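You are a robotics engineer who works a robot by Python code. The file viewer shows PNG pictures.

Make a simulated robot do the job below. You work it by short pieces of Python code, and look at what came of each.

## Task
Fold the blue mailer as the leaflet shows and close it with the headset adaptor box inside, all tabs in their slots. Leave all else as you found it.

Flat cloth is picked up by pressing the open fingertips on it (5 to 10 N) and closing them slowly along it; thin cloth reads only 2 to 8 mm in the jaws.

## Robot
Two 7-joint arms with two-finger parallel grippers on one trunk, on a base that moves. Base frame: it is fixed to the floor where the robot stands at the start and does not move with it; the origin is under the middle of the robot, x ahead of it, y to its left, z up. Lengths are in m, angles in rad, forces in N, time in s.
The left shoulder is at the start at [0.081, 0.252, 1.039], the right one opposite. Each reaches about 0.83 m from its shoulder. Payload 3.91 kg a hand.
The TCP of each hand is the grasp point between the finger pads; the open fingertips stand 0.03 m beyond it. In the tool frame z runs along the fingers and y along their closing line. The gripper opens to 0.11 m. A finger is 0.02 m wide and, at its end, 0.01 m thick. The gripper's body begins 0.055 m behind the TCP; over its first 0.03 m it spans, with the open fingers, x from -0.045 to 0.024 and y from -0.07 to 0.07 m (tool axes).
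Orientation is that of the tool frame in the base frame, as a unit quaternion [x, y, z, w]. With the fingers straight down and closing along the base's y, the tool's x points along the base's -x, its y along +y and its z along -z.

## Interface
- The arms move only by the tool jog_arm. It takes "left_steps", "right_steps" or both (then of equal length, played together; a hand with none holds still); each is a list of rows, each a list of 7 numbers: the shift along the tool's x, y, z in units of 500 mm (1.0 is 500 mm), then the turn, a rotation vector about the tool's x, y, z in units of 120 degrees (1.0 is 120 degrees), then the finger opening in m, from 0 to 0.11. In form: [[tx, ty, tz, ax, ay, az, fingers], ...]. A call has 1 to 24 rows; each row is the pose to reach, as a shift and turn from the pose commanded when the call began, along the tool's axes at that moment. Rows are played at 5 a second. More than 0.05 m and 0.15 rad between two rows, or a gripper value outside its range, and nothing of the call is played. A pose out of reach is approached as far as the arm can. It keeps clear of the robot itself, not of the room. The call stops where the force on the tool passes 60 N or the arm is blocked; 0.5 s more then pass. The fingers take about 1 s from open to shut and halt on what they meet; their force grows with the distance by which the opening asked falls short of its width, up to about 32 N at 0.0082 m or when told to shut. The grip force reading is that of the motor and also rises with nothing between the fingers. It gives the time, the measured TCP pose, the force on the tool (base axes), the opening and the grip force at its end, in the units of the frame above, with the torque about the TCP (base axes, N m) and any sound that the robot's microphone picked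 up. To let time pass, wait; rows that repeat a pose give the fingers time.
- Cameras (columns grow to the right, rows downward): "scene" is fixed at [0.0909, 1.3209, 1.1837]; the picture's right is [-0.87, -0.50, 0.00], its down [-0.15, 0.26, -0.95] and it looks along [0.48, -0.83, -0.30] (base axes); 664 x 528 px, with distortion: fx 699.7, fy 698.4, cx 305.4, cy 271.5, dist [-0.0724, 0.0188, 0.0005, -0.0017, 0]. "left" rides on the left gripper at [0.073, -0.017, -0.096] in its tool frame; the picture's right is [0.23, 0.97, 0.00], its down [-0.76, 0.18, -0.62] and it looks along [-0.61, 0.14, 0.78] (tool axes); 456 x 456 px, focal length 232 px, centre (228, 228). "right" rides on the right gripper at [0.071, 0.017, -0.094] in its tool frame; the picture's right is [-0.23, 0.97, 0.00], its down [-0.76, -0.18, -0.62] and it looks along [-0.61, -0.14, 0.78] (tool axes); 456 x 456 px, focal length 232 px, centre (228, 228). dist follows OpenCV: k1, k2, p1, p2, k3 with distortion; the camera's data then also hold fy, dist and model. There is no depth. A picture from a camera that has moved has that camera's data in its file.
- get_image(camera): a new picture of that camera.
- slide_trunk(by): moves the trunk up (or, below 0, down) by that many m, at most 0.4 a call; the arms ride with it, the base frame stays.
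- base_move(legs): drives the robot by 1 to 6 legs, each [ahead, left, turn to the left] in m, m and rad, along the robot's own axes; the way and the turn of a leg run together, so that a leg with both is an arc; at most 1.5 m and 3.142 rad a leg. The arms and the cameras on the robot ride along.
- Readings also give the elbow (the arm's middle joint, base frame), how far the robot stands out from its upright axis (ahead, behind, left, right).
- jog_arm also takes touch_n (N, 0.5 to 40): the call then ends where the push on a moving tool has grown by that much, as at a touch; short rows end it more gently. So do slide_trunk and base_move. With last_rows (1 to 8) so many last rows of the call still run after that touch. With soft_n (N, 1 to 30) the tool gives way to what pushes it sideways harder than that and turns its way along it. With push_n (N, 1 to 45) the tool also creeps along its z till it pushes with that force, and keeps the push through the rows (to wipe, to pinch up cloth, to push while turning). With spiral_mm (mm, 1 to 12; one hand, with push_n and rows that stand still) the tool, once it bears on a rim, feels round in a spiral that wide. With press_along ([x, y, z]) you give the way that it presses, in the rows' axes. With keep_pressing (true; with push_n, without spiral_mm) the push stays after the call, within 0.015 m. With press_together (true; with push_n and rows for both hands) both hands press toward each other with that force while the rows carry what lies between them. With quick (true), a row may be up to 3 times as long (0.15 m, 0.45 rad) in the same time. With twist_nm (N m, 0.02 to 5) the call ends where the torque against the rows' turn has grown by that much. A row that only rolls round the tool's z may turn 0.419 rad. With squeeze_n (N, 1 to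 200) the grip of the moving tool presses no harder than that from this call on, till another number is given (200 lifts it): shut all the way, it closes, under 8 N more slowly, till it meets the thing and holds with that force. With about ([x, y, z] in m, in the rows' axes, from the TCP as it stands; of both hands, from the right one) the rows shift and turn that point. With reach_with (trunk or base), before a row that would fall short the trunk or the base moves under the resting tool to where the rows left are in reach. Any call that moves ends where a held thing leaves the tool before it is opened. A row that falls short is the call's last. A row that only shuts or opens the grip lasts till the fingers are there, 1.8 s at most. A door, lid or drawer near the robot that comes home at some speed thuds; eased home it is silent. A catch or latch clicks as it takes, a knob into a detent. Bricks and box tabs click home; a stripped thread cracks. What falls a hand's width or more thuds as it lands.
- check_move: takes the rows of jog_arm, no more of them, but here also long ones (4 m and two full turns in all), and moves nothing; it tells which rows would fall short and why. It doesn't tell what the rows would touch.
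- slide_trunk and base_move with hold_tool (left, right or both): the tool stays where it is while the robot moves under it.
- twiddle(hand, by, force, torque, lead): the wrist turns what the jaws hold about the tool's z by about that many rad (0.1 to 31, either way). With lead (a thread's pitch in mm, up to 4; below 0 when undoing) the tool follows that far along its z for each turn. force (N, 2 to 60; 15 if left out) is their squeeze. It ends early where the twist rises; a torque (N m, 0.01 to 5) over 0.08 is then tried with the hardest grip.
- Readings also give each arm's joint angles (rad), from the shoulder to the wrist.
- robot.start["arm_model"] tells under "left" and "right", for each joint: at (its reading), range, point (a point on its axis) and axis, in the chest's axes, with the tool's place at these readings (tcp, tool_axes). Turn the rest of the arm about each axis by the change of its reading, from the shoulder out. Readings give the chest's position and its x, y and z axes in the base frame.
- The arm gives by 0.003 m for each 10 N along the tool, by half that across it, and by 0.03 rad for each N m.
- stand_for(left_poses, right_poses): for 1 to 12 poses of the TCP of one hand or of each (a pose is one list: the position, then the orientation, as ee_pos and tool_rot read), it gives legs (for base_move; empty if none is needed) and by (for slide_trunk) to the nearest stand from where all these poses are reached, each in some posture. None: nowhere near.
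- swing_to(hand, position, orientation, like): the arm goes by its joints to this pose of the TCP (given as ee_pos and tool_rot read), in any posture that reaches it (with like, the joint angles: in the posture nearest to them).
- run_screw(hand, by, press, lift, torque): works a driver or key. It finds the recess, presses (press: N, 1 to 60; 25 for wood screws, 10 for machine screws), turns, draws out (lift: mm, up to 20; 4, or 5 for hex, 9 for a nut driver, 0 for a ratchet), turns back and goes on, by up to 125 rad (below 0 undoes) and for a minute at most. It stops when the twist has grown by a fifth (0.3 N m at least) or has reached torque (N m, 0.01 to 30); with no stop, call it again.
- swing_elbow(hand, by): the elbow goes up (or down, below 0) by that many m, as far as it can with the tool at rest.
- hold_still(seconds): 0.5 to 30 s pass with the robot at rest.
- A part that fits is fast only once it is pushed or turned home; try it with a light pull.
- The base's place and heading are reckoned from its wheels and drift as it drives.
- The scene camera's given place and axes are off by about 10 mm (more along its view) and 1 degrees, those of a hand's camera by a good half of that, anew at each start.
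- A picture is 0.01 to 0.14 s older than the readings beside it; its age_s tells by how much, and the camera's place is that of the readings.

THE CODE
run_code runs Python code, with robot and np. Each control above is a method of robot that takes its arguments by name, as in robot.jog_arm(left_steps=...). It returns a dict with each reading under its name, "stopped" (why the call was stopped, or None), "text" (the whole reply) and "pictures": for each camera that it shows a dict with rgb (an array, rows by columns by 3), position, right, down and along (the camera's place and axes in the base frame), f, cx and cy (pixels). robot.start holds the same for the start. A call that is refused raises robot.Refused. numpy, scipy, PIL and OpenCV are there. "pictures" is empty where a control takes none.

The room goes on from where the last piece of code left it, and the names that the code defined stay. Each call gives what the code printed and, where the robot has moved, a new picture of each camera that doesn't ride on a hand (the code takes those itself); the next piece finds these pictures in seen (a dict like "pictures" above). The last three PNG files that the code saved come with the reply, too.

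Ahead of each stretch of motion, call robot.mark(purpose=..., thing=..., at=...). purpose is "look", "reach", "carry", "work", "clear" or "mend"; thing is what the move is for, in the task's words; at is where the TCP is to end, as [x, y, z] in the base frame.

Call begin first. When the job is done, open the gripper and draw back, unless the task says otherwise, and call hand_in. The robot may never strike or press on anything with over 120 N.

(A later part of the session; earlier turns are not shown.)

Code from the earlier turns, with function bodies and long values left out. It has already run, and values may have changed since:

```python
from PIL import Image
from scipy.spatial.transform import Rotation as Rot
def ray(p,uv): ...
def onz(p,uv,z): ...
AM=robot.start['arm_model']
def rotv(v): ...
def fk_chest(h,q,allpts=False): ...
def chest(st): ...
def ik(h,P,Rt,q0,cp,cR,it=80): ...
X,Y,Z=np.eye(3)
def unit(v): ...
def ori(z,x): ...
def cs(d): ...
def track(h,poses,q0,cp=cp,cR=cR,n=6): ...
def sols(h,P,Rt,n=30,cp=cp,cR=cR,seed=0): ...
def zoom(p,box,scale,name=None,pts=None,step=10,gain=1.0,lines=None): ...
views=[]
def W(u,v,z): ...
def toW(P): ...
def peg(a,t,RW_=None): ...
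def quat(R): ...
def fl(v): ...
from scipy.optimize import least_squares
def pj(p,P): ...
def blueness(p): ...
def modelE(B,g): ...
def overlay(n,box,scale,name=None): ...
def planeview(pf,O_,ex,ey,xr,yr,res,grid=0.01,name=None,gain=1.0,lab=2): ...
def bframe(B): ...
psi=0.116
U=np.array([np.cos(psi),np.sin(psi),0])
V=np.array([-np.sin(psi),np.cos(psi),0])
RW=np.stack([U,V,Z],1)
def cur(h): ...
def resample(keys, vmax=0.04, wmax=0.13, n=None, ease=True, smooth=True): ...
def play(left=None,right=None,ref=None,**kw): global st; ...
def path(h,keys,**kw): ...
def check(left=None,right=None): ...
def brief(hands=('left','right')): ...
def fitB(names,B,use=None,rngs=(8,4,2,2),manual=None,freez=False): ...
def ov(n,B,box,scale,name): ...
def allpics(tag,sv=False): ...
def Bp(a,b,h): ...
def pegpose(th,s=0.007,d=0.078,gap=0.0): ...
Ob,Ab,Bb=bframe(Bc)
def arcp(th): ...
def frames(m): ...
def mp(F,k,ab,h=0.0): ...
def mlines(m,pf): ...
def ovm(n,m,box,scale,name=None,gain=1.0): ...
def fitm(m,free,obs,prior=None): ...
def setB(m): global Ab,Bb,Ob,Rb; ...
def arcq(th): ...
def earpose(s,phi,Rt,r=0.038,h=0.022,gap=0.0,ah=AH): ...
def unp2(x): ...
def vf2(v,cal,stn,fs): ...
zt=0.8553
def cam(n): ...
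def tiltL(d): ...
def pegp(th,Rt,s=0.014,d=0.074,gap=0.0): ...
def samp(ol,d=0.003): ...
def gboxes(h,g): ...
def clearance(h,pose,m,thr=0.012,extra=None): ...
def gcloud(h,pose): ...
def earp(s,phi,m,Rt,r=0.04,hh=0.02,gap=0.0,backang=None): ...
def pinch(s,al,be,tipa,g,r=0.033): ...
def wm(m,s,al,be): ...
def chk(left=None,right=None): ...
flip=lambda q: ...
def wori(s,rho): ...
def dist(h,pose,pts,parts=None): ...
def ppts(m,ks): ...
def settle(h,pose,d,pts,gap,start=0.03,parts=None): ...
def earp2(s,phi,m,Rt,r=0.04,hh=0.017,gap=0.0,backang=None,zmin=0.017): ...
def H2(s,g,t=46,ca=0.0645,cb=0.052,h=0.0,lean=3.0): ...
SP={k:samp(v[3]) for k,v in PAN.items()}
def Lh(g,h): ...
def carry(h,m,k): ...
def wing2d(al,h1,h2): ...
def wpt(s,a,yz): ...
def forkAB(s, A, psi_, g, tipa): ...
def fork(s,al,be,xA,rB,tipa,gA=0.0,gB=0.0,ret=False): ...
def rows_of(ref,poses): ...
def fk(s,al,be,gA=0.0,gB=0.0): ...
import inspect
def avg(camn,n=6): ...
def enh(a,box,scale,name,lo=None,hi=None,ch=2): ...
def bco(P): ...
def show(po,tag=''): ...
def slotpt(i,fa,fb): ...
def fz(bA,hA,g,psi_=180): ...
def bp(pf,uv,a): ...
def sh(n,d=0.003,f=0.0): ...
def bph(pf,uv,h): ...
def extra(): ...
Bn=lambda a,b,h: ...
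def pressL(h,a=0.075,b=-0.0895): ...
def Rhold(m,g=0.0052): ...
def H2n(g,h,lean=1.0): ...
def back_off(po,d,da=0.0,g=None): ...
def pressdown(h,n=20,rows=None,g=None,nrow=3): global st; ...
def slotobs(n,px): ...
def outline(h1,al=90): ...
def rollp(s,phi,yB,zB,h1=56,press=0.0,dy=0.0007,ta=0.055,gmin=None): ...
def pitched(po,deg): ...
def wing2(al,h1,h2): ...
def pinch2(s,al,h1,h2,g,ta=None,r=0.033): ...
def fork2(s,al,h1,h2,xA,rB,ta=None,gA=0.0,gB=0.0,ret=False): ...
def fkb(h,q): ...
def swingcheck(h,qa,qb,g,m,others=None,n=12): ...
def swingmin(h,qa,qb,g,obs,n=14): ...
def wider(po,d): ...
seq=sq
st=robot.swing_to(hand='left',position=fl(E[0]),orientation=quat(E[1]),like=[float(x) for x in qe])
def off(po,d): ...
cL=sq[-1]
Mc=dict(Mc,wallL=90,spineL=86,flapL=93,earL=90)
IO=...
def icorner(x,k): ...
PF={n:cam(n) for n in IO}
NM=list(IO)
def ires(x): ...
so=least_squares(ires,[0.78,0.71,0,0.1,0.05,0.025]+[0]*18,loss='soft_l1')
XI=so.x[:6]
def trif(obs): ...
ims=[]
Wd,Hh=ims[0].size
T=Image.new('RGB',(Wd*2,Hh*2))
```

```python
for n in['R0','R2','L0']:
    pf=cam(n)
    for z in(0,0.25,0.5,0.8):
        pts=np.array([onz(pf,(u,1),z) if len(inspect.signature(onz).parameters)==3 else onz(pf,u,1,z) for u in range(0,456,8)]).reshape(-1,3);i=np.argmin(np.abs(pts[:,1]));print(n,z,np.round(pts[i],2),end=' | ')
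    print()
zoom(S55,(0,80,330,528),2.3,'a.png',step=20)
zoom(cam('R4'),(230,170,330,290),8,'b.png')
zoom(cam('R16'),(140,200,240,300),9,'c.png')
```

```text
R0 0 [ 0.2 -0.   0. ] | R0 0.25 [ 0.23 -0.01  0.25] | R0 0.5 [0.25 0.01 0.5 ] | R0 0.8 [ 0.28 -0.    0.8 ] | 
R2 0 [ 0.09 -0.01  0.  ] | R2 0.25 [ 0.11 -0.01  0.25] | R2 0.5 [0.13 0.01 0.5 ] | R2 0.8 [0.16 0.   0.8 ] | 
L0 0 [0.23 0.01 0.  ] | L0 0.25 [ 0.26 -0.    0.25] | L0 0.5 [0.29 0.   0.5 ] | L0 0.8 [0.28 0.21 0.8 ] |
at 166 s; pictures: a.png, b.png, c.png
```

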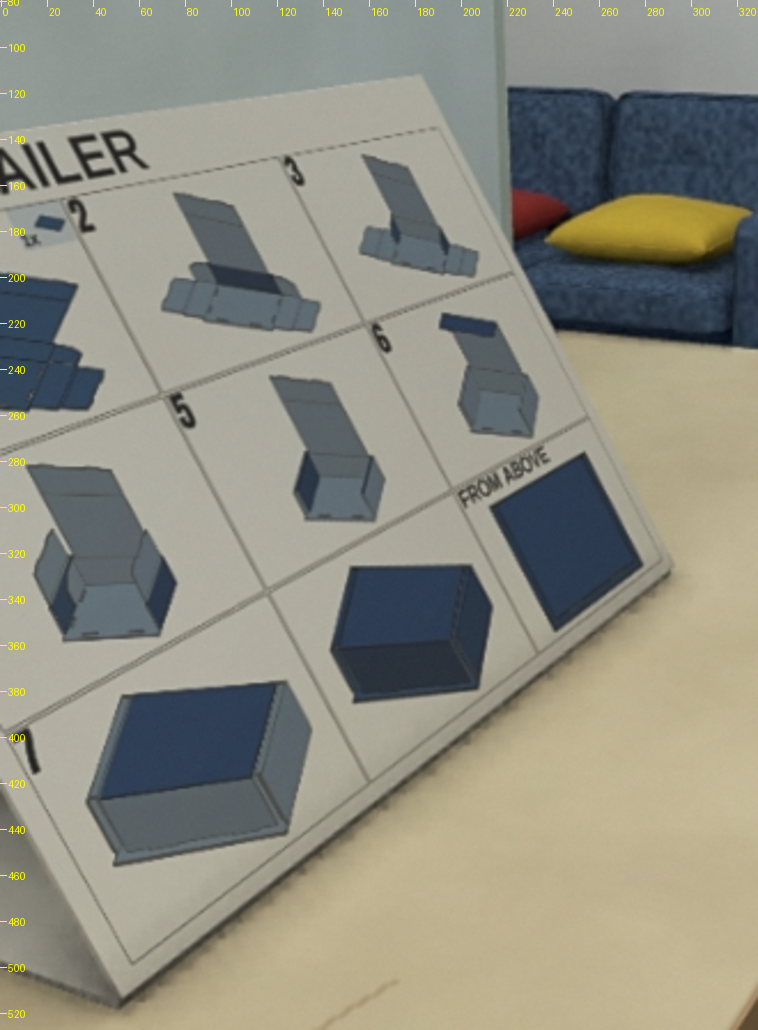

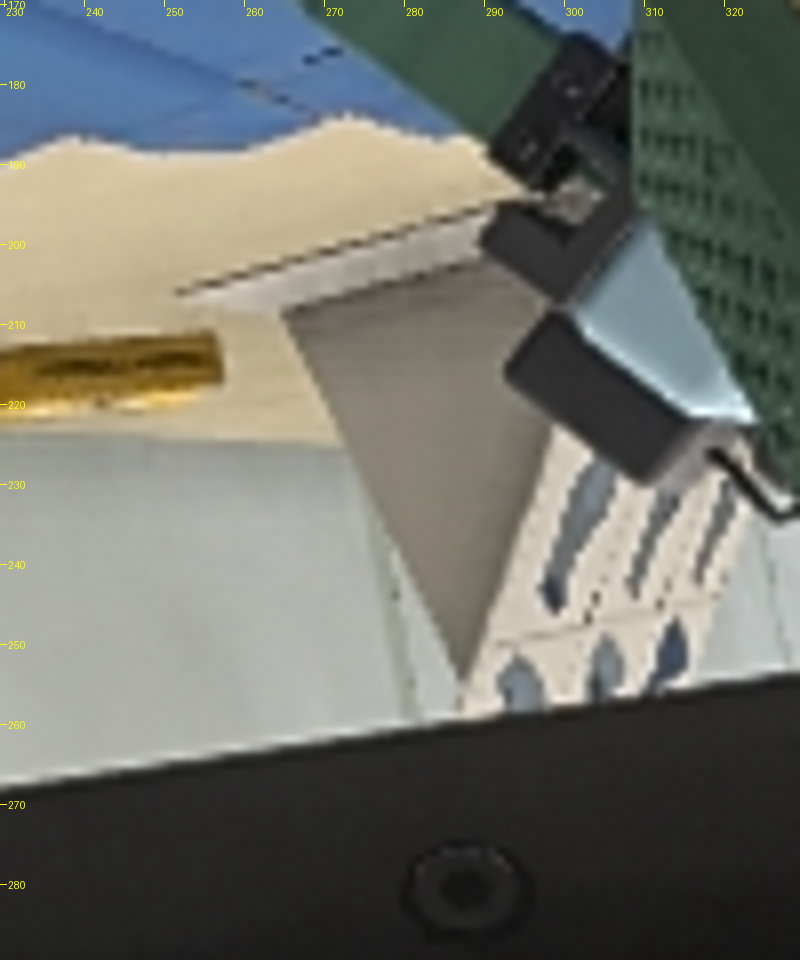

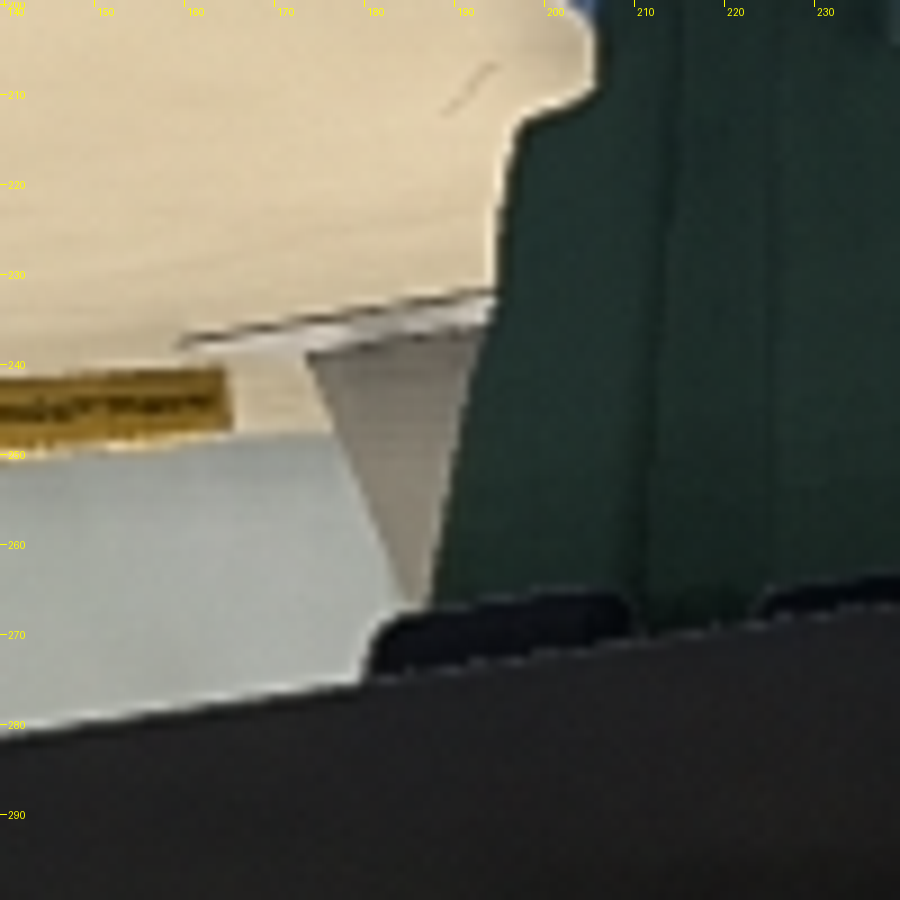

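```python
pfS=cam('S55');LBR=onz(pfS,(291.5,327),0.855);LBL=onz(pfS,(52.5,517),0.855);print(LBR,LBL)
eL=unit(LBL-LBR);nL=np.cross(eL,Z);print('edge dir',eL,'back dir',nL)
o,d=ray(pfS,(183,112));LTR=o+d*((LBR-o)@eL)/(d@eL);print('top right',LTR,toW(LTR),toW(LBR))
LTL=LTR+(LBL-LBR)
def quad(a,b,c,d,st_=0.01):
    n=int(np.linalg.norm(b-a)/st_)+2;m=int(np.linalg.norm(d-a)/st_)+2
    return np.array([(a*(1-s)+b*s)*(1-t)+(d*(1-s)+c*s)*t for s in np.linspace(0,1,n) for t in np.linspace(0,1,m)])
PBR=np.array([0.7104,0.6408,0.855]);SF=np.array([0.6923,0.7235,0.855]);sb=LBR+eL*((SF-LBR)@eL)
LEAF=np.concatenate([quad(LBR,LBR+eL*0.2,LTR+eL*0.2,LTR),quad(LBR+eL*0.2,LBL,LTL,LTR+eL*0.2,0.03),quad(sb,SF,LTR+(sb-LBR),LTR+(sb-LBR))])
PLATE=quad(LBR,PBR,PBR+eL*0.2,LBR+eL*0.2)
ims=[]
for n in['L49','L53','R4','R2']:
    pf=cam(n);E_=[(LBR,LTR),(LBR,PBR),(PBR,SF),(SF,LTR+(sb-LBR)),(LTR,LTR+eL*0.1),(W(0.6,0,0.853),W(0.6,0.9,0.853))]
    ims.append(zoom(pf,(0,0,456,330),1.9,step=40,lines=[pj(pf,np.array([a+(b-a)*t for t in np.linspace(0,1,2)])) for a,b in E_]))
Wd,Hh=ims[0].size;T=Image.new('RGB',(Wd*2,Hh*2))
for i,im in enumerate(ims): T.paste(im,((i%2)*Wd,(i//2)*Hh))
T.save('a.png')
```

```text
[0.5222 0.6214 0.855 ] [0.4838 1.041  0.855 ]
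edge dir [-0.091   0.9959  0.    ] back dir [ 0.9959  0.091  -0.    ]
top right [0.669  0.6348 1.1174] [0.327  0.4862 1.1174] [0.1796 0.4899 0.855 ]
at 166 s; pictures: a.png
```

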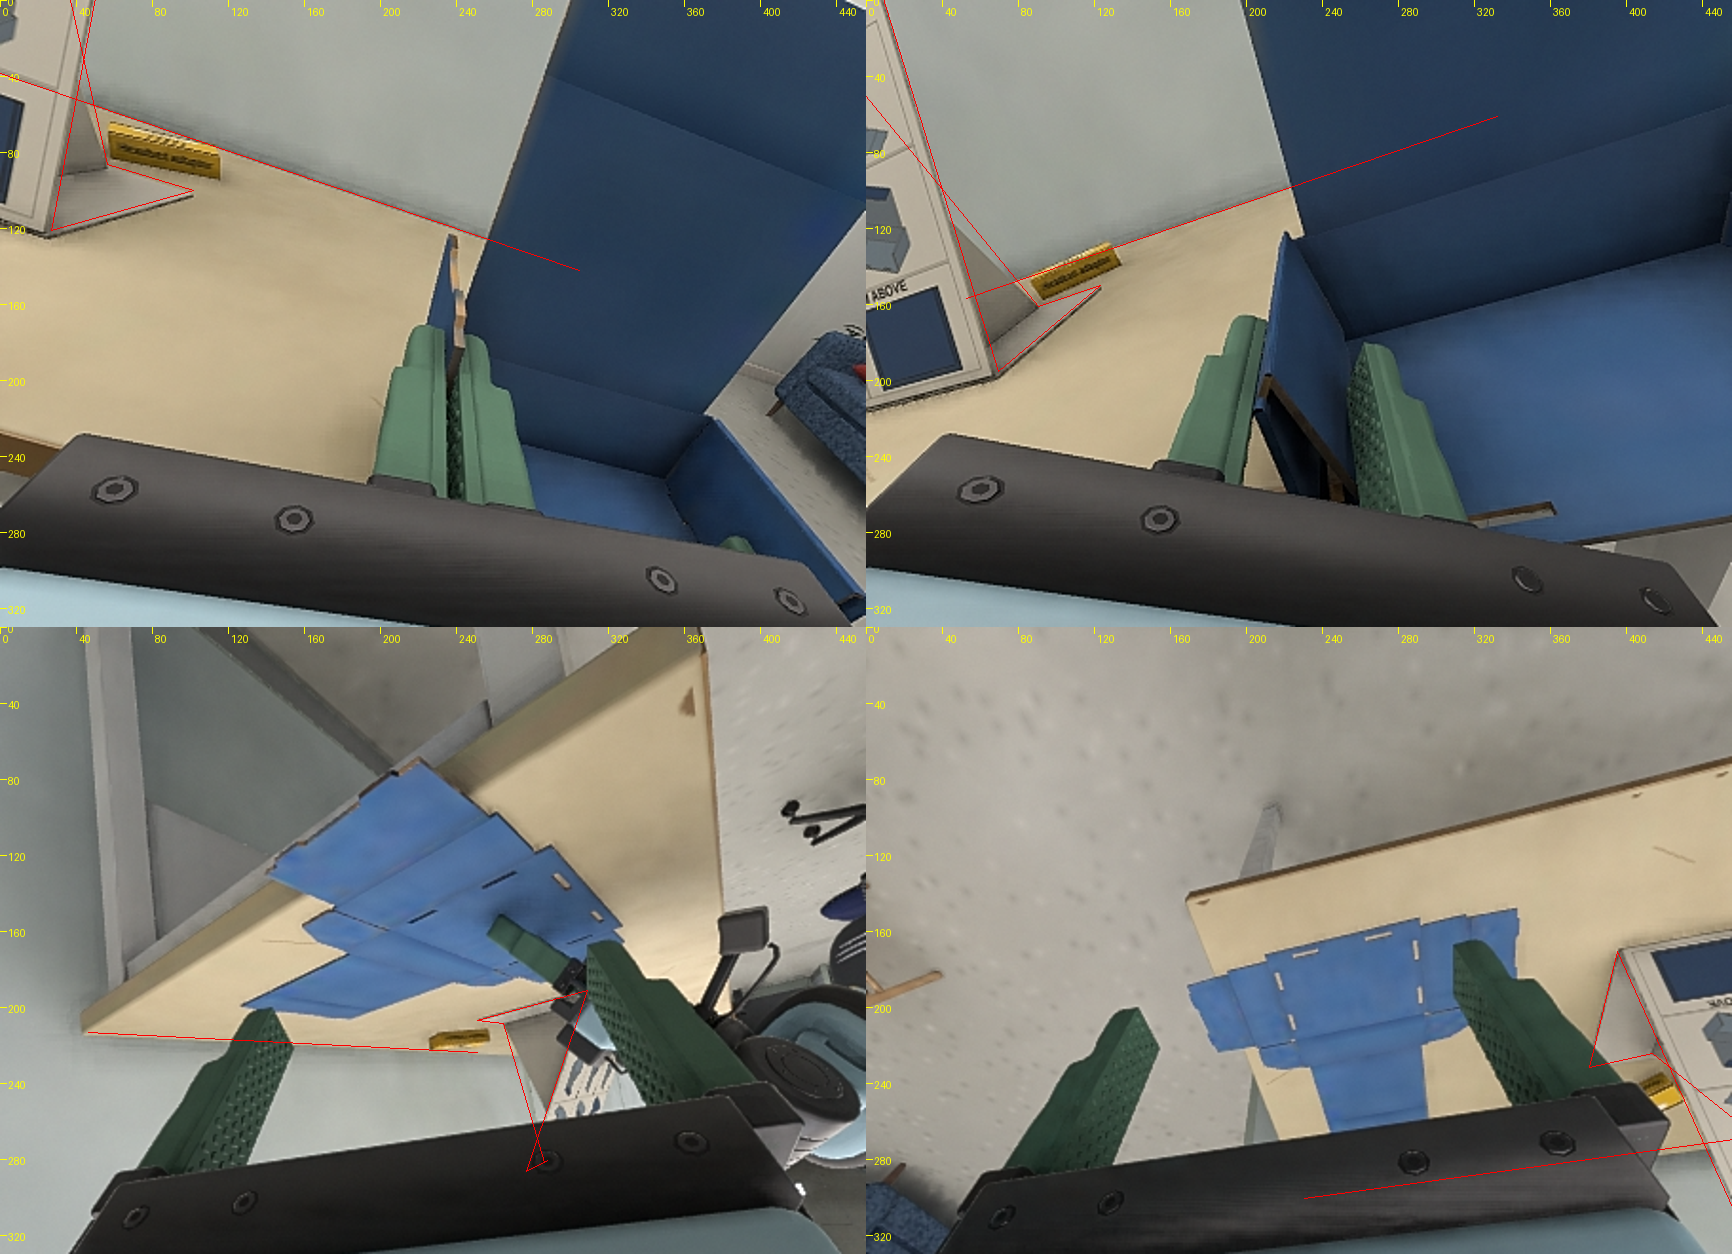

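```python
from scipy.spatial import cKDTree
bx=st['robot x, y, heading'];cp,cR=chest(st);Rh0=rotv(Z*bx[2]);cpl=Rh0.T@(cp-np.array([bx[0],bx[1],0]));cRl=Rh0.T@cR
def chest_at(u,v,hd):
    Rh=RW@rotv(Z*hd);return W(u,v,0)+Rh@cpl,Rh@cRl
IC=np.array([XI[0],XI[1],0.853]);iw=np.array([np.cos(XI[2]),np.sin(XI[2]),0]);il=np.array([-iw[1],iw[0],0])
def grasp(t,eps=0,dl=0,s=0.0,h=0.017,IC=IC,iw=iw,il=il):
    c,s_=cs(t);R=ori(s_*il-c*Z,c*il+s_*Z);R=rotv(Z*np.radians(dl))@rotv(-il*np.radians(eps))@R
    return IC+il*s+Z*h,R
Mf=dict(Mc,u=0.02);Ff=frames(Mf);MAIL=np.concatenate([SP[k]@Ff[k][0].T+Ff[k][1] for k in SP])
PART=quad(W(0.605,0,0.85),W(0.605,0.9,0.85),W(0.605,0.9,1.4),W(0.605,0,1.4),0.02)
TREES={'leaf':cKDTree(LEAF),'mail':cKDTree(MAIL),'part':cKDTree(PART)}
def armclear(h,q,cp_,cR_,trees=None):
    trees=trees or TREES
    p,R,pts,_=fk_chest(h,q,True);pts=pts@cR_.T+cp_;p=cR_@p+cp_;R=cR_@R
    segs=[(pts[1],pts[3],0.07),(pts[3],pts[5],0.062),(pts[5],p-R[:,2]*0.12,0.052)];out={}
    for k,T in trees.items(): out[k]=min(T.query(np.linspace(a,b,12))[0].min()-r for a,b,r in segs)
    out['table']=min(min((x[2]-0.853-r) if toW(x)[0]>-r else 1 for x in np.linspace(a,b,12)) for a,b,r in segs)
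    G=gcloud(h,(p,R,0.08))[::3];out['hand']=min(T.query(G)[0].min() for T in trees.values())
    return out,pts
def best(h,P,R,cp_,cR_,seeds):
    o=[]
    for q0 in seeds:
        q,e,el=ik(h,P,R,q0,cp_,cR_,it=35)
        if e<0.002: c,_=armclear(h,q,cp_,cR_);o.append((min(c.values()),q,c))
    return max(o,key=lambda x:x[0]) if o else None
seedsL=[[1.4,0.0,-1.2,0.8,-0.5,-1.2,-1],[1.4,0.1,-1.5,0.8,1.0,1.2,1.0],[1.3,0.3,0.0,0.8,2.0,-1.4,0],[1.3,0.3,-0.5,0.8,-1.0,1.4,0]]
import time;t0=time.time()
for t in(15,35):
  for (u,v,hd) in[(-0.25,0.07,0),(-0.22,0.07,-0.3),(-0.25,0.07,-0.5),(-0.25,0.0,-0.5),(-0.22,0.1,-0.6),(-0.2,0.0,-0.4)]:
    P,R=grasp(t,5,-8,-0.015);b=best('left',P,R,*chest_at(u,v,hd),seedsL)
    print(t,(u,v,hd),None if b is None else (np.round(b[1],2),{k:round(float(x),3) for k,x in b[2].items()}))
print(time.time()-t0, RW.T@grasp(15,5,-8)[1])
```

```text
15 (-0.25, 0.07, 0) None
15 (-0.22, 0.07, -0.3) (array([ 1.84,  1.01, -1.96,  0.85, -1.57,  1.26,  2.19]), {'leaf': -0.051, 'mail': 0.179, 'part': 0.081, 'table': 0.08, 'hand': 0.044})
15 (-0.25, 0.07, -0.5) (array([ 1.81,  1.26, -1.94,  0.87, -1.56,  1.23,  2.15]), {'leaf': -0.051, 'mail': 0.159, 'part': 0.081, 'table': 0.08, 'hand': 0.044})
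15 (-0.25, 0.0, -0.5) (array([ 1.16,  1.08, -0.37,  0.49,  0.72, -1.44, -1.4 ]), {'leaf': -0.012, 'mail': 0.079, 'part': 0.081, 'table': 0.08, 'hand': 0.044})
15 (-0.22, 0.1, -0.6) (array([-0.58,  2.17, -0.43,  1.23, -0.61,  0.68,  2.03]), {'leaf': -0.003, 'mail': 0.142, 'part': 0.081, 'table': 0.08, 'hand': 0.044})
15 (-0.2, 0.0, -0.4) (array([ 0.92,  1.12, -0.33,  0.89,  0.83, -1.55, -1.21]), {'leaf': -0.043, 'mail': 0.106, 'part': 0.081, 'table': 0.08, 'hand': 0.044})
35 (-0.25, 0.07, 0) None
35 (-0.22, 0.07, -0.3) (array([ 1.3 ,  0.7 , -0.49,  0.67,  0.21, -1.72, -1.15]), {'leaf': -0.005, 'mail': 0.127, 'part': 0.055, 'table': 0.063, 'hand': 0.057})
35 (-0.25, 0.07, -0.5) (array([ 1.11,  0.95, -0.4 ,  0.73,  0.36, -1.7 , -1.13]), {'leaf': -0.005, 'mail': 0.115, 'part': 0.055, 'table': 0.063, 'hand': 0.057})
35 (-0.25, 0.0, -0.5) (array([ 1.61,  0.98, -1.97,  0.28, -1.6 ,  1.3 ,  1.94]), {'leaf': 0.046, 'mail': 0.047, 'part': 0.055, 'table': 0.063, 'hand': 0.057})
35 (-0.22, 0.1, -0.6) (array([ 1.82,  1.38, -2.  ,  1.14, -1.85,  1.47,  2.48]), {'leaf': -0.049, 'mail': 0.144, 'part': 0.055, 'table': 0.063, 'hand': 0.057})
35 (-0.2, 0.0, -0.4) (array([ 1.05,  0.99, -0.42,  0.83,  0.43, -1.68, -1.16]), {'leaf': 0.004, 'mail': 0.082, 'part': 0.055, 'table': 0.063, 'hand': 0.057})
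2.6509501934051514 [[-0.4061  0.9134 -0.0261]
 [ 0.8767  0.3975  0.2709]
 [ 0.2578  0.0872 -0.9623]]
at 166 s; pictures: none, as the robot has not moved
```

```python
_,_,pts0,_=fk_chest('left',AM['left']['at'],True);SH={'left':pts0[1]};LU=np.linalg.norm(pts0[3]-pts0[1]);LF=np.linalg.norm(pts0[5]-pts0[3]);LT=np.linalg.norm(np.array(AM['left']['tcp'])-pts0[5])
SH['right']=SH['left']*np.array([1,-1,1]);print(LU,LF,LT)
def swiv(h,P,R,u,v,hd,angs=(-90,-60,-30,0,30,60,90,135,180)):
    cp_,cR_=chest_at(u,v,hd);S=cR_@SH[h]+cp_;Wr=P-R[:,2]*LT;D=np.linalg.norm(Wr-S)
    if D>LU+LF-0.012: return D,None,S
    e=(Wr-S)/D;x=(LU**2-LF**2+D*D)/(2*D);r=np.sqrt(LU**2-x*x);up=unit(Z-e*e[2]);lf=np.cross(up,e);o=[]
    for a in angs:
        c,s_=cs(a);E_=S+e*x+r*(c*up+s_*lf);segs=[(S,E_,0.065),(E_,Wr,0.06)]
        o.append(int(1000*min(T.query(np.linspace(a_,b_,12))[0].min()-r_ for a_,b_,r_ in segs for T in TREES.values())))
    return D,o,S
for g in[(30,5,-8),(45,8,-12),(55,10,-15)]:
  P,R=grasp(*g,-0.02);print(g,'wrist',np.round(toW(P-R[:,2]*LT),3))
  for (u,v,hd) in[(-0.22,0.07,-0.3),(-0.25,0.04,-0.3),(-0.22,0.0,-0.3),(-0.2,0.0,0),(-0.25,0.07,-0.5),(-0.25,0.03,-0.5),(-0.28,0.07,-0.6),(-0.28,0.1,-0.7)]:
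    D,o,S=swiv('left',P,R,u,v,hd);print('  ',(u,v,hd),'sh',np.round(toW(S),2),'D %.3f'%D,o)
```

```text
0.33413162077241354 0.30868224762690843 0.1900682508995124
(30, 5, -8) wrist [0.485 0.448 1.034]
   (-0.22, 0.07, -0.3) sh [-0.1   0.3   1.19] D 0.620 [42, 54, 39, 16, -6, -21, -26, -9, 29]
   (-0.25, 0.04, -0.3) sh [-0.13  0.27  1.19] D 0.656 None
   (-0.22, 0.0, -0.3) sh [-0.1   0.23  1.19] D 0.641 None
   (-0.2, 0.0, 0) sh [-0.15  0.25  1.19] D 0.681 None
   (-0.25, 0.07, -0.5) sh [-0.08  0.27  1.19] D 0.616 [26, 55, 47, 23, -1, -16, -21, -2, 38]
   (-0.25, 0.03, -0.5) sh [-0.08  0.23  1.19] D 0.629 [21, 42, 50, 33, 16, 5, 3, 19, 46]
   (-0.28, 0.07, -0.6) sh [-0.09  0.25  1.19] D 0.631 None
   (-0.28, 0.1, -0.7) sh [-0.08  0.26  1.19] D 0.612 [19, 52, 50, 25, -1, -18, -22, -2, 42]
(45, 8, -12) wrist [0.487 0.408 1.003]
   (-0.22, 0.07, -0.3) sh [-0.1   0.3   1.19] D 0.623 [23, 48, 57, 48, 24, 7, 2, 20, 57]
   (-0.25, 0.04, -0.3) sh [-0.13  0.27  1.19] D 0.657 None
   (-0.22, 0.0, -0.3) sh [-0.1   0.23  1.19] D 0.639 None
   (-0.2, 0.0, 0) sh [-0.15  0.25  1.19] D 0.681 None
   (-0.25, 0.07, -0.5) sh [-0.08  0.27  1.19] D 0.616 [4, 35, 57, 55, 28, 9, 4, 26, 57]
   (-0.25, 0.03, -0.5) sh [-0.08  0.23  1.19] D 0.627 [-1, 22, 49, 57, 47, 33, 29, 46, 35]
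   (-0.28, 0.07, -0.6) sh [-0.09  0.25  1.19] D 0.631 [13, 33, 57, 57, 44, 31, 28, 42, 51]
   (-0.28, 0.1, -0.7) sh [-0.08  0.26  1.19] D 0.612 [0, 32, 57, 56, 28, 8, 3, 25, 54]
(55, 10, -15) wrist [0.486 0.387 0.977]
   (-0.22, 0.07, -0.3) sh [-0.1   0.3   1.19] D 0.626 [16, 36, 59, 59, 42, 26, 20, 37, 59]
   (-0.25, 0.04, -0.3) sh [-0.13  0.27  1.19] D 0.659 None
   (-0.22, 0.0, -0.3) sh [-0.1   0.23  1.19] D 0.640 None
   (-0.2, 0.0, 0) sh [-0.15  0.25  1.19] D 0.683 None
   (-0.25, 0.07, -0.5) sh [-0.08  0.27  1.19] D 0.619 [-6, 22, 55, 59, 46, 27, 21, 41, 51]
   (-0.25, 0.03, -0.5) sh [-0.08  0.23  1.19] D 0.628 [-13, 9, 35, 57, 59, 50, 47, 59, 28]
   (-0.28, 0.07, -0.6) sh [-0.09  0.25  1.19] D 0.633 None
   (-0.28, 0.1, -0.7) sh [-0.08  0.26  1.19] D 0.615 [-12, 18, 54, 59, 45, 24, 18, 40, 46]
at 166 s; pictures: none, as the robot has not moved
```

```python
ims=[]
for n in['L37','L38','L46','R2']:
    pf=cam(n);s=[v for v in views if v['name']==n][-1]['s'];b_=s['robot x, y, heading'];print(n,b_)
    lines=[]
    for r,z in[(0.28,0.0),(0.28,0.25),(0.18,0.0)]:
        P=np.array([[b_[0]+r*np.cos(a),b_[1]+r*np.sin(a),z] for a in np.linspace(-3.1,3.1,33)]);dd=(P-pf['position'])@pf['along'];uv=pj(pf,P);lines+=[uv[i:i+2] for i in range(32) if dd[i]>0.05 and dd[i+1]>0.05]
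    ims.append(zoom(pf,(0,0,456,280),1.9,step=40,lines=lines))
Wd,Hh=ims[0].size;T=Image.new('RGB',(Wd*2,Hh*2))
for i,im in enumerate(ims): T.paste(im,((i%2)*Wd,(i//2)*Hh))
T.save('a.png')
P,R=grasp(45,8,-12,-0.02);print(robot.stand_for(left_poses=[fl(P)+quat(R)]))
```

```text
L37 [-0.0911, 0.1238, 0.104]
L38 [-0.0911, 0.1238, 0.104]
L46 [-0.0911, 0.1238, 0.104]
R2 [-0.0907, 0.1233, 0.104]
{'stopped': None, 'text': 'legs: [[0.3, 0.225, 0.0], [0.0, 0.0, -0.524]]\nby: -0.1', 'legs': [[0.3, 0.225, 0.0], [0.0, 0.0, -0.524]], 'by': -0.1, 'pictures': {}}
at 166 s; pictures: scene, a.png
```

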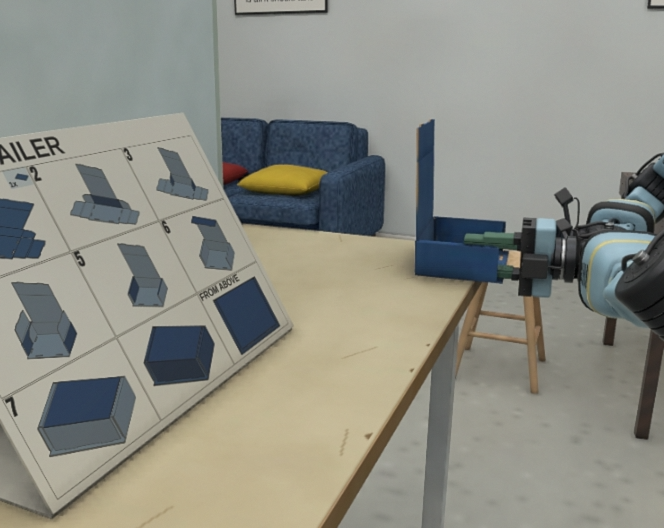

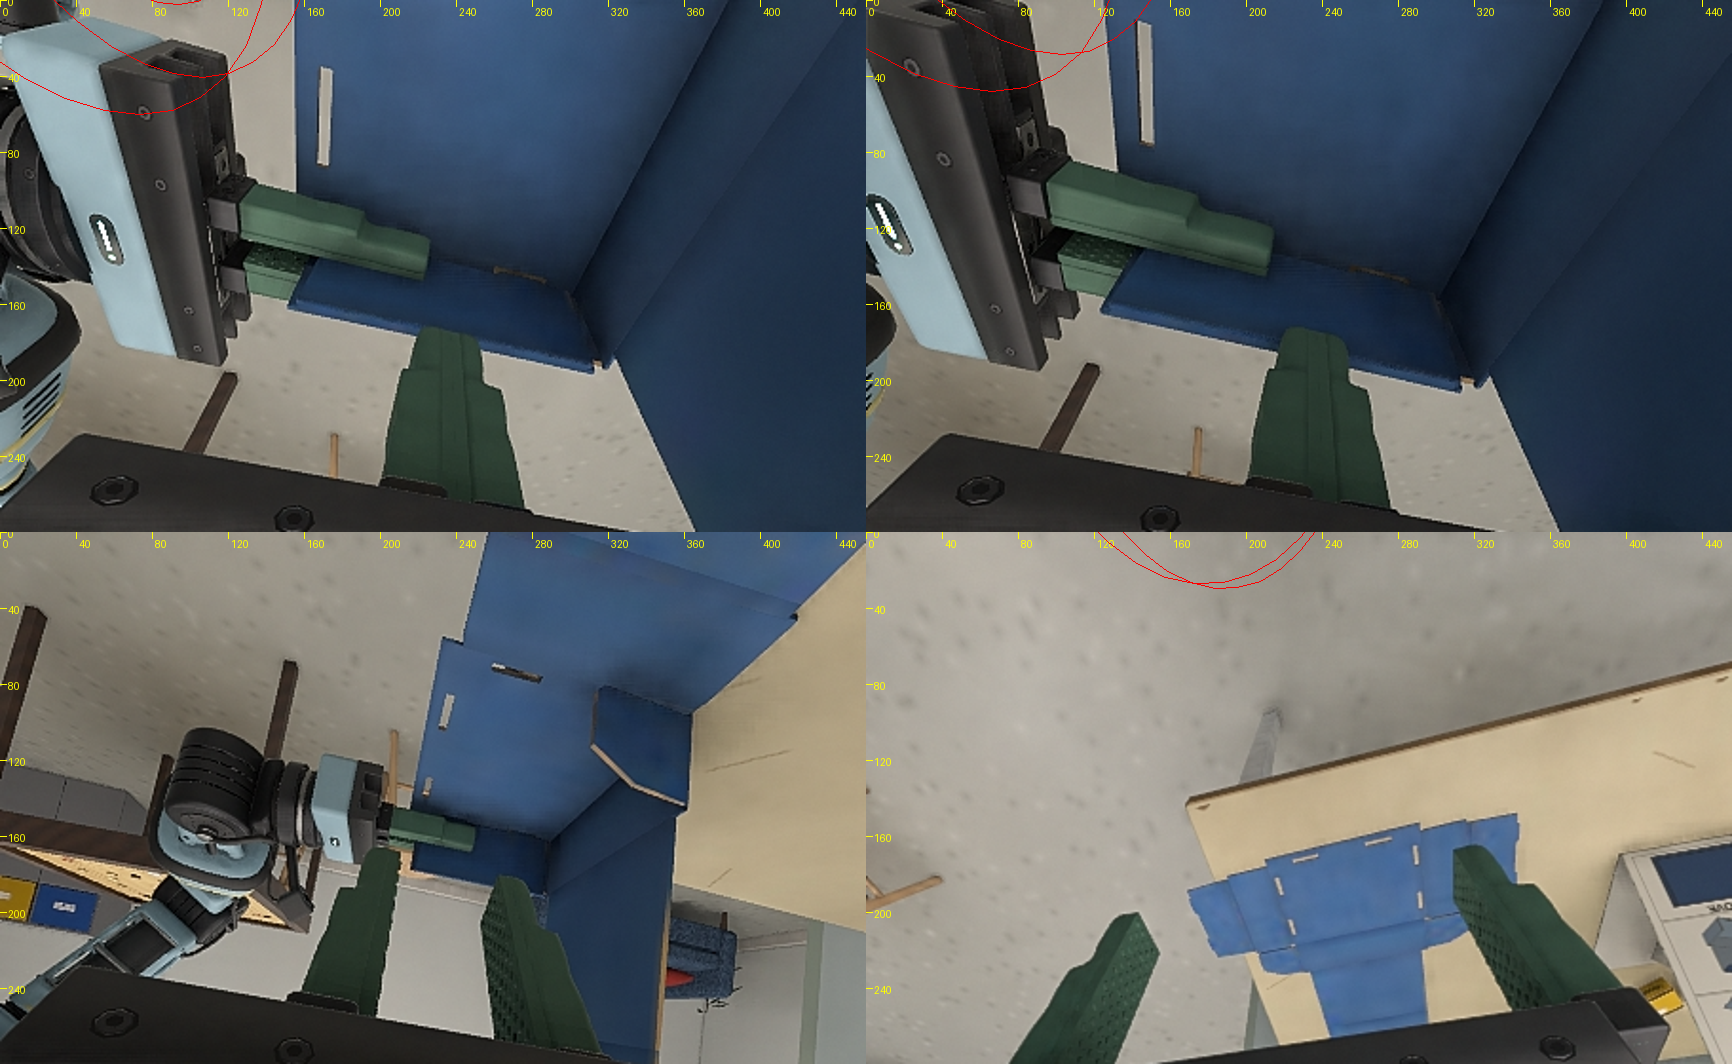

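```python
def graspU(t,eps=0,dl=0,s=0.0,h=0.033,**kw):
    P,R=grasp(t,eps,dl,s,h,**kw);return P,R@rotv(Z*np.pi)
angs=(-150,-120,-90,-60,-30,0,30,180)
for g in[(35,3,-8),(40,4,-10),(45,4,-10)]:
  P,R=graspU(*g,0.0);print(g,'wrist',np.round(toW(P-R[:,2]*LT),3))
  for (u,v,hd) in[(-0.26,0.47,0.55),(-0.27,0.46,0.65),(-0.28,0.44,0.75),(-0.29,0.42,0.85),(-0.28,0.42,0.75)]:
    D,o,S=swiv('right',P,R,u,v,hd,angs);print('  ',(u,v,hd),'sh',np.round(toW(S),3),'D %.3f'%D,o)
P,R=graspU(40,4,-10);cF=chest_at(-0.28,0.44,0.75)
for q,el in sols('right',P,R,n=30,cp=cF[0],cR=cF[1]): print(np.round(q,2),np.round(toW(el),2),{k:round(float(x),3) for k,x in armclear('right',q,*cF)[0].items()})
print('place');Mp=dict(Mc,u=0.012,yaw=0.03);Rbp=RW@rotv(Z*0.03);Pp=W(0.012+0.07,0.1065,0.888)
for q,el in sols('right',Pp,peg(90,40,Rbp),n=20,cp=cp,cR=cR): print(np.round(q,2),np.round(toW(el),2))
```

```text
(35, 3, -8) wrist [0.486 0.455 1.041]
   (-0.26, 0.47, 0.55) sh [-0.087  0.283  1.19 ] D 0.616 [52, 29, 36, 55, 38, 16, -9, 29]
   (-0.27, 0.46, 0.65) sh [-0.08   0.292  1.19 ] D 0.607 [50, 24, 32, 59, 41, 16, -13, 29]
   (-0.28, 0.44, 0.75) sh [-0.074  0.291  1.19 ] D 0.601 [47, 19, 28, 59, 44, 18, -13, 30]
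   (-0.29, 0.42, 0.85) sh [-0.07   0.293  1.19 ] D 0.598 [45, 17, 26, 59, 45, 19, -14, 30]
   (-0.28, 0.42, 0.75) sh [-0.074  0.271  1.19 ] D 0.607 [37, 13, 23, 59, 45, 21, -8, 35]
(40, 4, -10) wrist [0.485 0.441 1.031]
   (-0.26, 0.47, 0.55) sh [-0.087  0.283  1.19 ] D 0.614 [45, 20, 26, 57, 50, 25, 0, 40]
   (-0.27, 0.46, 0.65) sh [-0.08   0.292  1.19 ] D 0.605 [43, 15, 22, 59, 52, 25, -5, 39]
   (-0.28, 0.44, 0.75) sh [-0.074  0.291  1.19 ] D 0.600 [40, 11, 20, 58, 54, 26, -6, 40]
   (-0.29, 0.42, 0.85) sh [-0.07   0.293  1.19 ] D 0.596 [38, 9, 18, 58, 55, 26, -6, 41]
   (-0.28, 0.42, 0.75) sh [-0.074  0.271  1.19 ] D 0.605 [31, 5, 15, 51, 56, 30, 0, 46]
(45, 4, -10) wrist [0.49 0.43 1.02]
   (-0.26, 0.47, 0.55) sh [-0.087  0.283  1.19 ] D 0.620 [44, 21, 25, 53, 55, 35, 11, 48]
   (-0.27, 0.46, 0.65) sh [-0.08   0.292  1.19 ] D 0.610 [42, 15, 21, 54, 55, 33, 4, 47]
   (-0.28, 0.44, 0.75) sh [-0.074  0.291  1.19 ] D 0.605 [38, 11, 17, 53, 55, 34, 2, 49]
   (-0.29, 0.42, 0.85) sh [-0.07   0.293  1.19 ] D 0.601 [37, 8, 15, 53, 55, 34, 0, 49]
   (-0.28, 0.42, 0.75) sh [-0.074  0.271  1.19 ] D 0.610 [29, 4, 12, 46, 55, 38, 9, 54]
[-1.06  2.42  0.46  0.92  0.17  0.91  1.19] [0.26 0.32 1.2 ] {'leaf': 0.055, 'mail': 0.091, 'part': 0.059, 'table': 0.073, 'hand': 0.037}
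[ 1.65  0.03  1.61  0.92 -0.76 -1.74 -2.21] [0.19 0.48 1.1 ] {'leaf': -0.04, 'mail': 0.151, 'part': 0.059, 'table': 0.073, 'hand': 0.037}
[ 1.18  0.71 -0.43  0.92 -1.69  1.42  1.75] [0.22 0.28 1.03] {'leaf': 0.078, 'mail': 0.016, 'part': 0.059, 'table': 0.073, 'hand': 0.037}
[ 1.25  0.79 -0.67  0.92  1.65 -1.32 -1.39] [0.23 0.27 1.05] {'leaf': 0.082, 'mail': 0.007, 'part': 0.059, 'table': 0.073, 'hand': 0.037}
[ 1.58  0.91 -1.47  0.92 -0.92  1.07  1.65] [0.25 0.26 1.11] {'leaf': 0.082, 'mail': 0.019, 'part': 0.059, 'table': 0.073, 'hand': 0.037}
[1.85 0.08 2.03 0.92 1.95 1.56 0.81] [0.2  0.48 1.15] {'leaf': -0.035, 'mail': 0.155, 'part': 0.059, 'table': 0.073, 'hand': 0.037}
[ 1.51  0.9  -1.31  0.92  2.11 -1.11 -1.46] [0.25 0.26 1.1 ] {'leaf': 0.083, 'mail': 0.013, 'part': 0.059, 'table': 0.073, 'hand': 0.037}
[ 1.2   0.28  0.51  0.92  0.52 -1.81 -1.64] [0.18 0.38 1.  ] {'leaf': 0.024, 'mail': 0.095, 'part': 0.059, 'table': 0.073, 'hand': 0.037}
place
[ 1.48  0.2  -1.27  1.12  1.61 -1.07 -0.9 ] [-0.14 -0.23  1.05]
[ 1.08 -0.3  -0.1   1.12  0.52 -1.69 -1.24] [-0.21 -0.08  0.97]
[ 1.34  0.14 -0.98  1.12 -1.78  1.24  2.22] [-0.16 -0.21  1.02]
[ 1.29  0.1  -0.86  1.12  1.27 -1.31 -0.94] [-0.16 -0.2   1.  ]
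[ 1.9   0.17 -2.06  1.12 -0.66  0.67  1.97] [-0.11 -0.22  1.16]
[ 1.7   0.23 -1.68  1.12  2.01 -0.85 -0.97] [-0.12 -0.23  1.11]
at 166 s; pictures: none, as the robot has not moved
```

```python
Mp=dict(Mc,u=0.012,yaw=0.04);Rbp=RW@rotv(Z*Mp['yaw']);Obp=W(Mp['u'],Mp['v'],zt)
def lori(pitch,side,Rb_):
    c,s=cs(pitch);return ori(s*Rb_[:,0]-c*Z,side*Rb_[:,1])
def lidposes(side,Ob_,Rb_,b=0.01):
    B=lambda a,h:Ob_+a*Rb_[:,0]+b*Rb_[:,1]+h*Z;out=[]
    for ph in(0,30,60,95,45):
        c,s=cs(ph);out.append(('f%d'%ph,B(0.138-s*0.04,0.173+c*0.04),lori(ph,side,Rb_)))
    out+=[('lid45',B(0.02,0.15),lori(25,side,Rb_)),('lid85',B(0.0,0.08),lori(15,side,Rb_)),('tuck',B(-0.005,0.06),lori(45,side,Rb_))]
    return out
cC=chest_at(-0.487,0.067,-0.012)
print('camera right');Pl=lidposes(-1,Obp,Rbp);q=track('left',[('out',W(-0.09,0.2,0.95),cur('left')[1]),('up',W(-0.05,0.2,1.1),lori(60,-1,Rbp))]+Pl,st['left_joint angles'],cp=cC[0],cR=cC[1],n=8)
print('camera left');Pl=lidposes(1,Obp,Rbp);q=track('left',[('up',W(-0.05,0.2,1.1),lori(60,1,Rbp))]+Pl,[0.36,0.69,-0.86,2.,-1.22,-1.03,0.14],cp=cC[0],cR=cC[1],n=8)
for side in(1,-1):
    print('side',side);Pl=lidposes(side,Obp,Rbp)
    for q,el in sols('left',Pl[0][1],Pl[0][2],n=14,cp=cC[0],cR=cC[1]): print(np.round(q,2),np.round(toW(el),2))
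```

```text
camera right
out      [ 1.19  0.62 -1.81  2.32 -0.87 -1.89 -2.98] err 0.002 elbow [0.12 0.57 0.99]
up       [ 2.47  0.54 -2.06  2.49  0.74 -1.58 -2.58] err 0.030 elbow [0.18 0.56 1.33]
f0       [ 2.03  0.04 -1.52  0.73  1.59 -1.68 -2.98] err 0.293 elbow [0.26 0.4  1.22]
f30      [ 2.37  0.22 -2.09  1.49  1.51 -1.06 -2.98] err 0.270 elbow [0.23 0.46 1.32]
f60      [ 2.31  0.25 -2.15  1.83  0.68 -1.22 -2.71] err 0.081 elbow [0.24 0.47 1.29]
f95      [ 1.93  0.24 -2.14  1.78 -0.18 -1.67 -2.59] err 0.000 elbow [0.25 0.47 1.17]
f45      [ 2.37  0.25 -2.13  1.7   1.09 -1.06 -2.98] err 0.002 elbow [0.23 0.47 1.32]
lid45    [ 2.33  0.28 -2.08  1.83  1.39 -1.11 -2.98] err 0.023 elbow [0.23 0.48 1.3 ]
lid85    [ 2.19  0.26 -2.1   1.77  1.45 -1.06 -2.98] err 0.042 elbow [0.25 0.48 1.26]
tuck     [ 2.08  0.23 -2.18  2.    0.67 -1.33 -2.56] err 0.016 elbow [0.25 0.47 1.22]
camera left
up       [ 0.77 -0.15 -0.5   2.49 -0.49 -1.96 -1.4 ] err 0.022 elbow [0.09 0.33 0.9 ]
f0       [ 1.69 -0.28 -0.15  0.72  0.09 -1.99 -1.17] err 0.079 elbow [0.26 0.32 1.14]
f30      [ 2.01  0.31 -1.56  1.49  1.14 -1.43 -0.32] err 0.015 elbow [0.25 0.49 1.21]
f60      [ 1.84  0.39 -1.6   1.83  0.42 -1.49 -0.01] err 0.000 elbow [0.24 0.51 1.16]
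f95      [ 1.2   0.34 -1.26  1.78 -0.72 -1.32 -0.14] err 0.000 elbow [0.17 0.49 0.98]
f45      [ 1.46  0.22 -0.96  1.7   0.36 -1.73 -0.56] err 0.000 elbow [0.23 0.46 1.05]
lid45    [ 1.97  0.39 -1.65  1.83  1.15 -1.48 -0.04] err 0.000 elbow [0.24 0.51 1.2 ]
lid85    [ 1.85  0.38 -1.68  1.77  1.2  -1.43 -0.08] err 0.000 elbow [0.24 0.51 1.16]
tuck     [ 1.68  0.39 -1.75  2.    0.46 -1.57  0.2 ] err 0.000 elbow [0.23 0.51 1.1 ]
side 1
[ 2.06  0.03 -1.58  0.72  1.66 -1.66 -0.83] [-0.1   0.3   1.23]
[ 2.02  0.03 -1.48  0.72 -1.58  1.69  2.32] [-0.1   0.3   1.22]
[ 1.86 -0.02 -1.02  0.72  1.09 -1.87 -0.87] [-0.1   0.28  1.18]
side -1
[ 2.08  0.03 -1.66  0.72 -1.41  1.63 -0.83] [-0.1   0.3   1.24]
[ 1.81 -0.06 -0.86  0.72  0.92 -1.92  2.24] [-0.1   0.28  1.17]
at 166 s; pictures: none, as the robot has not moved
```

```python
Ff=frames(Mp);MAIL=np.concatenate([SP[k]@Ff[k][0].T+Ff[k][1] for k in SP]);TREES['mail']=cKDTree(MAIL)
B0=np.array([*toW(np.array([bx[0],bx[1],0]))[:2],bx[2]-psi]);print(B0)
BF=np.array([-0.26,0.485,0.55])
def legof(A,B):
    th=B[2]-A[2];d=rotv(Z*(-A[2]-th/2))[:2,:2]@(B[:2]-A[:2]);k=1 if abs(th)<1e-6 else (th/2)/np.sin(th/2);return np.array([*(d*k),th])
def along(A,leg,t):
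    th=leg[2]*t;k=1 if abs(th)<1e-6 else np.sin(th/2)/(th/2);return np.array([*(A[:2]+rotv(Z*(A[2]+th/2))[:2,:2]@(leg[:2]*t*k)),A[2]+th])
leg=legof(B0,BF);print('leg',leg,[np.round(along(B0,leg,t),3) for t in(0.5,1)])
cF=chest_at(*BF);Pg,Rg=grasp(40,4,-10,0.0,0.033)
qg,e,el=ik('right',Pg,Rg,[1.7,0.85,-1.75,0.8,-0.75,1.0,-1.5],*cF);print('grasp',np.round(qg,2),e,np.round(toW(el),2),armclear('right',qg,*cF)[0])
for dz,dv,du in[(0.14,-0.13,-0.02),(0.17,-0.12,-0.02),(0.2,-0.1,-0.01),(0.12,-0.15,-0.04)]:
    Pc=Pg+Z*dz+V*dv+U*du;qc,e,el=ik('right',Pc,Rg,qg,*cF)
    mins={}
    for t in np.linspace(0,1,15):
        c,_=armclear('right',qc,*chest_at(*along(B0,leg,t)))
        for k,x in c.items(): mins[k]=min(mins.get(k,1),round(float(x),3))
    print((dz,dv,du),np.round(qc,2),round(e,4),'elbow',np.round(toW(el),2),mins,'start TCP',np.round(toW(fkb('right',qc)[0]),2))
```

```text
[-0.4872  0.0666 -0.012 ]
leg [0.3346 0.3475 0.562 ] [array([-0.344,  0.26 ,  0.269]), array([-0.26 ,  0.485,  0.55 ])]
grasp [ 1.58  0.68 -1.38  0.82 -1.04  1.16 -1.52] 2.8769316557448886e-16 [0.23 0.28 1.1 ] {'leaf': np.float64(0.07525132825547026), 'mail': np.float64(0.026891134206270595), 'part': np.float64(0.05853418596026934), 'table': np.float64(0.07268725148450533), 'hand': np.float64(0.044764046325122396)}
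(0.14, -0.13, -0.02) [ 1.72  1.12 -1.3   1.26 -1.02  1.36 -1.35] 0.0 elbow [0.21 0.14 1.16] {'leaf': 0.13, 'mail': 0.012, 'part': 0.078, 'table': 0.213, 'hand': 0.082} start TCP [ 0.07 -0.35  1.03]
(0.17, -0.12, -0.02) [ 1.8   1.1  -1.32  1.26 -1.02  1.4  -1.3 ] 0.0 elbow [0.21 0.15 1.17] {'leaf': 0.125, 'mail': 0.022, 'part': 0.078, 'table': 0.243, 'hand': 0.082} start TCP [ 0.07 -0.34  1.06]
(0.2, -0.1, -0.01) [ 1.88  1.03 -1.35  1.18 -1.02  1.44 -1.27] 0.0 elbow [0.22 0.17 1.19] {'leaf': 0.128, 'mail': 0.036, 'part': 0.069, 'table': 0.264, 'hand': 0.072} start TCP [ 0.09 -0.33  1.09]
(0.12, -0.15, -0.04) [ 1.63  1.2  -1.27  1.37 -1.02  1.31 -1.36] 0.0 elbow [0.19 0.12 1.16] {'leaf': 0.134, 'mail': 0.005, 'part': 0.098, 'table': 0.193, 'hand': 0.075} start TCP [ 0.04 -0.36  1.01]
at 166 s; pictures: none, as the robot has not moved
```

```python
def ik0(h,P,Rt,q0,cp,cR,it=40):
    q=np.array(q0,float);rg=np.array(AM[h]['range']);Pc=cR.T@(P-cp);Rc_=cR.T@Rt
    for k in range(it):
        p,R,pts,axs=fk_chest(h,q,True);e=np.r_[Pc-p,0.3*Rot.from_matrix(Rc_@R.T).as_rotvec()]
        J=np.vstack([np.cross(axs,p-pts).T,0.3*axs.T]);dq=J.T@np.linalg.solve(J@J.T+1e-4*np.eye(6),e);n=np.abs(dq).max()
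        q=np.clip(q+dq*min(1,0.2/max(n,1e-9)),rg[:,0]+0.02,rg[:,1]-0.02)
    p,R,pts,axs=fk_chest(h,q,True);return q,np.linalg.norm(np.r_[Pc-p,0.3*Rot.from_matrix(Rc_@R.T).as_rotvec()]),cR@pts[3]+cp
def r3(c): return {k:round(float(x),3) for k,x in c.items()}
Pc=Pg+Z*0.16-V*0.11-U*0.015
qc,e,el=ik0('right',Pc,Rg,[2.15,1.0,-1.9,1.25,-0.6,1.15,-1.4],*cF);print(np.round(qc,2),e,np.round(toW(el),2))
mins={}
for t in np.linspace(0,1,15):
    for k,x in armclear('right',qc,*chest_at(*along(B0,leg,t)))[0].items(): mins[k]=min(mins.get(k,1),round(float(x),3))
print('sweep',mins);q=qc
for P in[Pc*0.6+(Pg+Z*0.07)*0.4,Pg+Z*0.07,Pg]:
    q,e,el=ik0('right',P,Rg,q,*cF);print(np.round(q,2),np.round(toW(el),2),r3(armclear('right',q,*cF)[0]))
# first moves
c0=seq[-1];Rk,tk=frames(Mc)['base'];pl,Rl=Rk.T@(c0[0]-tk),Rk.T@c0[1]
def Rhold(m,g=0.0):
    Rk,tk=frames(m)['base'];return (Rk@pl+tk,Rk@Rl,g)
l1=(cL[0]+Z*0.010-Bb*0.002,cL[1],0.044);l2=(l1[0]-Ab*0.075+Z*0.006,cL[1],0.044);l3=(Bp(-0.085,0.14,0.09),wori(1,140),0.03)
sL=[l1]+resample([l1,l2,l3],vmax=0.025)
tt=[0.5-0.5*np.cos(np.pi*t) for t in np.linspace(0,1,7)[1:]]
rs=[Rhold(dict(Mc,**{k:Mc[k]+(Mp[k]-Mc[k])*t for k in('u','v','yaw')})) for t in tt]
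ro=(rs[-1][0]+Z*0.002,rs[-1][1],0.03);rb=(ro[0]-Rbp[:,0]*0.07+Z*0.004,ro[1],0.05);rc=(ro[0]-Rbp[:,0]*0.11-Rbp[:,1]*0.04+Z*0.07,ro[1],0.08)
sR=[c0]*5+rs+[(rs[-1][0],rs[-1][1],0.02),ro]+resample([ro,rb,rc],vmax=0.03)
print(len(sL),len(sR),[clearance('right',p,Mp,0.006) for p in sR[10:]])
n=max(len(sL),len(sR));sL+= [sL[-1]]*(n-len(sL));print(chk(left=sL,right=sR))
print(min(dist('left',a,gcloud('right',b)) for a,b in zip(sL,sR)))
qa,e,_=ik0('right',rc[0],rc[1],st['right_joint angles'],cp,cR)
for t in np.linspace(0,1,8):
    q=qa*(1-t)+qc*t;p,R=fkb('right',q);print(np.round(toW(p),2),np.round(RW.T@R[:,2],2),r3(armclear('right',q,cp,cR)[0]))
```

```text
[ 2.18  1.05 -1.96  1.23 -0.71  1.22 -1.45] 9.63968147187057e-17 [0.21 0.16 1.22]
sweep {'leaf': 0.121, 'mail': 0.067, 'part': 0.073, 'table': 0.233, 'hand': 0.077}
[ 2.08  0.94 -1.95  1.15 -0.68  1.14 -1.48] [0.23 0.2  1.21] {'leaf': 0.101, 'mail': 0.061, 'part': 0.067, 'table': 0.197, 'hand': 0.071}
[ 1.94  0.74 -1.93  0.95 -0.63  1.07 -1.53] [0.24 0.26 1.18] {'leaf': 0.069, 'mail': 0.062, 'part': 0.059, 'table': 0.143, 'hand': 0.052}
[ 1.79  0.67 -1.91  0.82 -0.59  1.03 -1.65] [0.24 0.28 1.14] {'leaf': 0.069, 'mail': 0.051, 'part': 0.059, 'table': 0.073, 'hand': 0.045}
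10 20 ['fing-/flapR:-4.7 tip-/flapR:-4.6 fing+/wallR:-4.3 tip+/wallR:-4.3 fing-/wallR:2.1 tip-/wallR:2.1 fing+/flapR:2.2 tip+/flapR:2.2 fing+/base:3.4 fing-/base:3.4 tip+/base:4.4 tip-/base:4.4 fing+/table:5.4 fing-/table:5.4', 'fing-/base:3.4 tip-/base:4.4 fing-/flapR:5.3 tip-/flapR:5.3 fing+/table:5.4 fing-/table:5.4 fing+/wallR:5.7 tip+/wallR:5.7', 'fing-/base:5.4', 'fing-/base:5.6', '', '', '', '', '', '']
every row is in reach
0.018570950761825925
[-0.06 -0.03  0.94] [ 1.    0.04 -0.  ] {'leaf': 0.59, 'mail': 0.165, 'part': 0.738, 'table': 1.0, 'hand': 0.069}
[-0.02  0.    0.94] [0.94 0.35 0.05] {'leaf': 0.564, 'mail': 0.111, 'part': 0.682, 'table': 1.0, 'hand': 0.045}
[0.03 0.01 0.92] [ 0.81  0.58 -0.03] {'leaf': 0.559, 'mail': 0.072, 'part': 0.627, 'table': 1.0, 'hand': 0.026}
[ 0.07 -0.02  0.91] [ 0.68  0.7  -0.21] {'leaf': 0.583, 'mail': 0.079, 'part': 0.578, 'table': 0.028, 'hand': 0.002}
[ 0.1  -0.08  0.91] [ 0.55  0.73 -0.41] {'leaf': 0.633, 'mail': 0.141, 'part': 0.546, 'table': 0.056, 'hand': 0.068}
[ 0.12 -0.16  0.94] [ 0.43  0.69 -0.58] {'leaf': 0.704, 'mail': 0.228, 'part': 0.542, 'table': 0.102, 'hand': 0.154}
[ 0.11 -0.25  0.98] [ 0.3   0.64 -0.7 ] {'leaf': 0.787, 'mail': 0.316, 'part': 0.571, 'table': 0.163, 'hand': 0.25}
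[ 0.08 -0.33  1.05] [ 0.17  0.62 -0.76] {'leaf': 0.877, 'mail': 0.402, 'part': 0.629, 'table': 0.233, 'hand': 0.347}
at 166 s; pictures: scene
```

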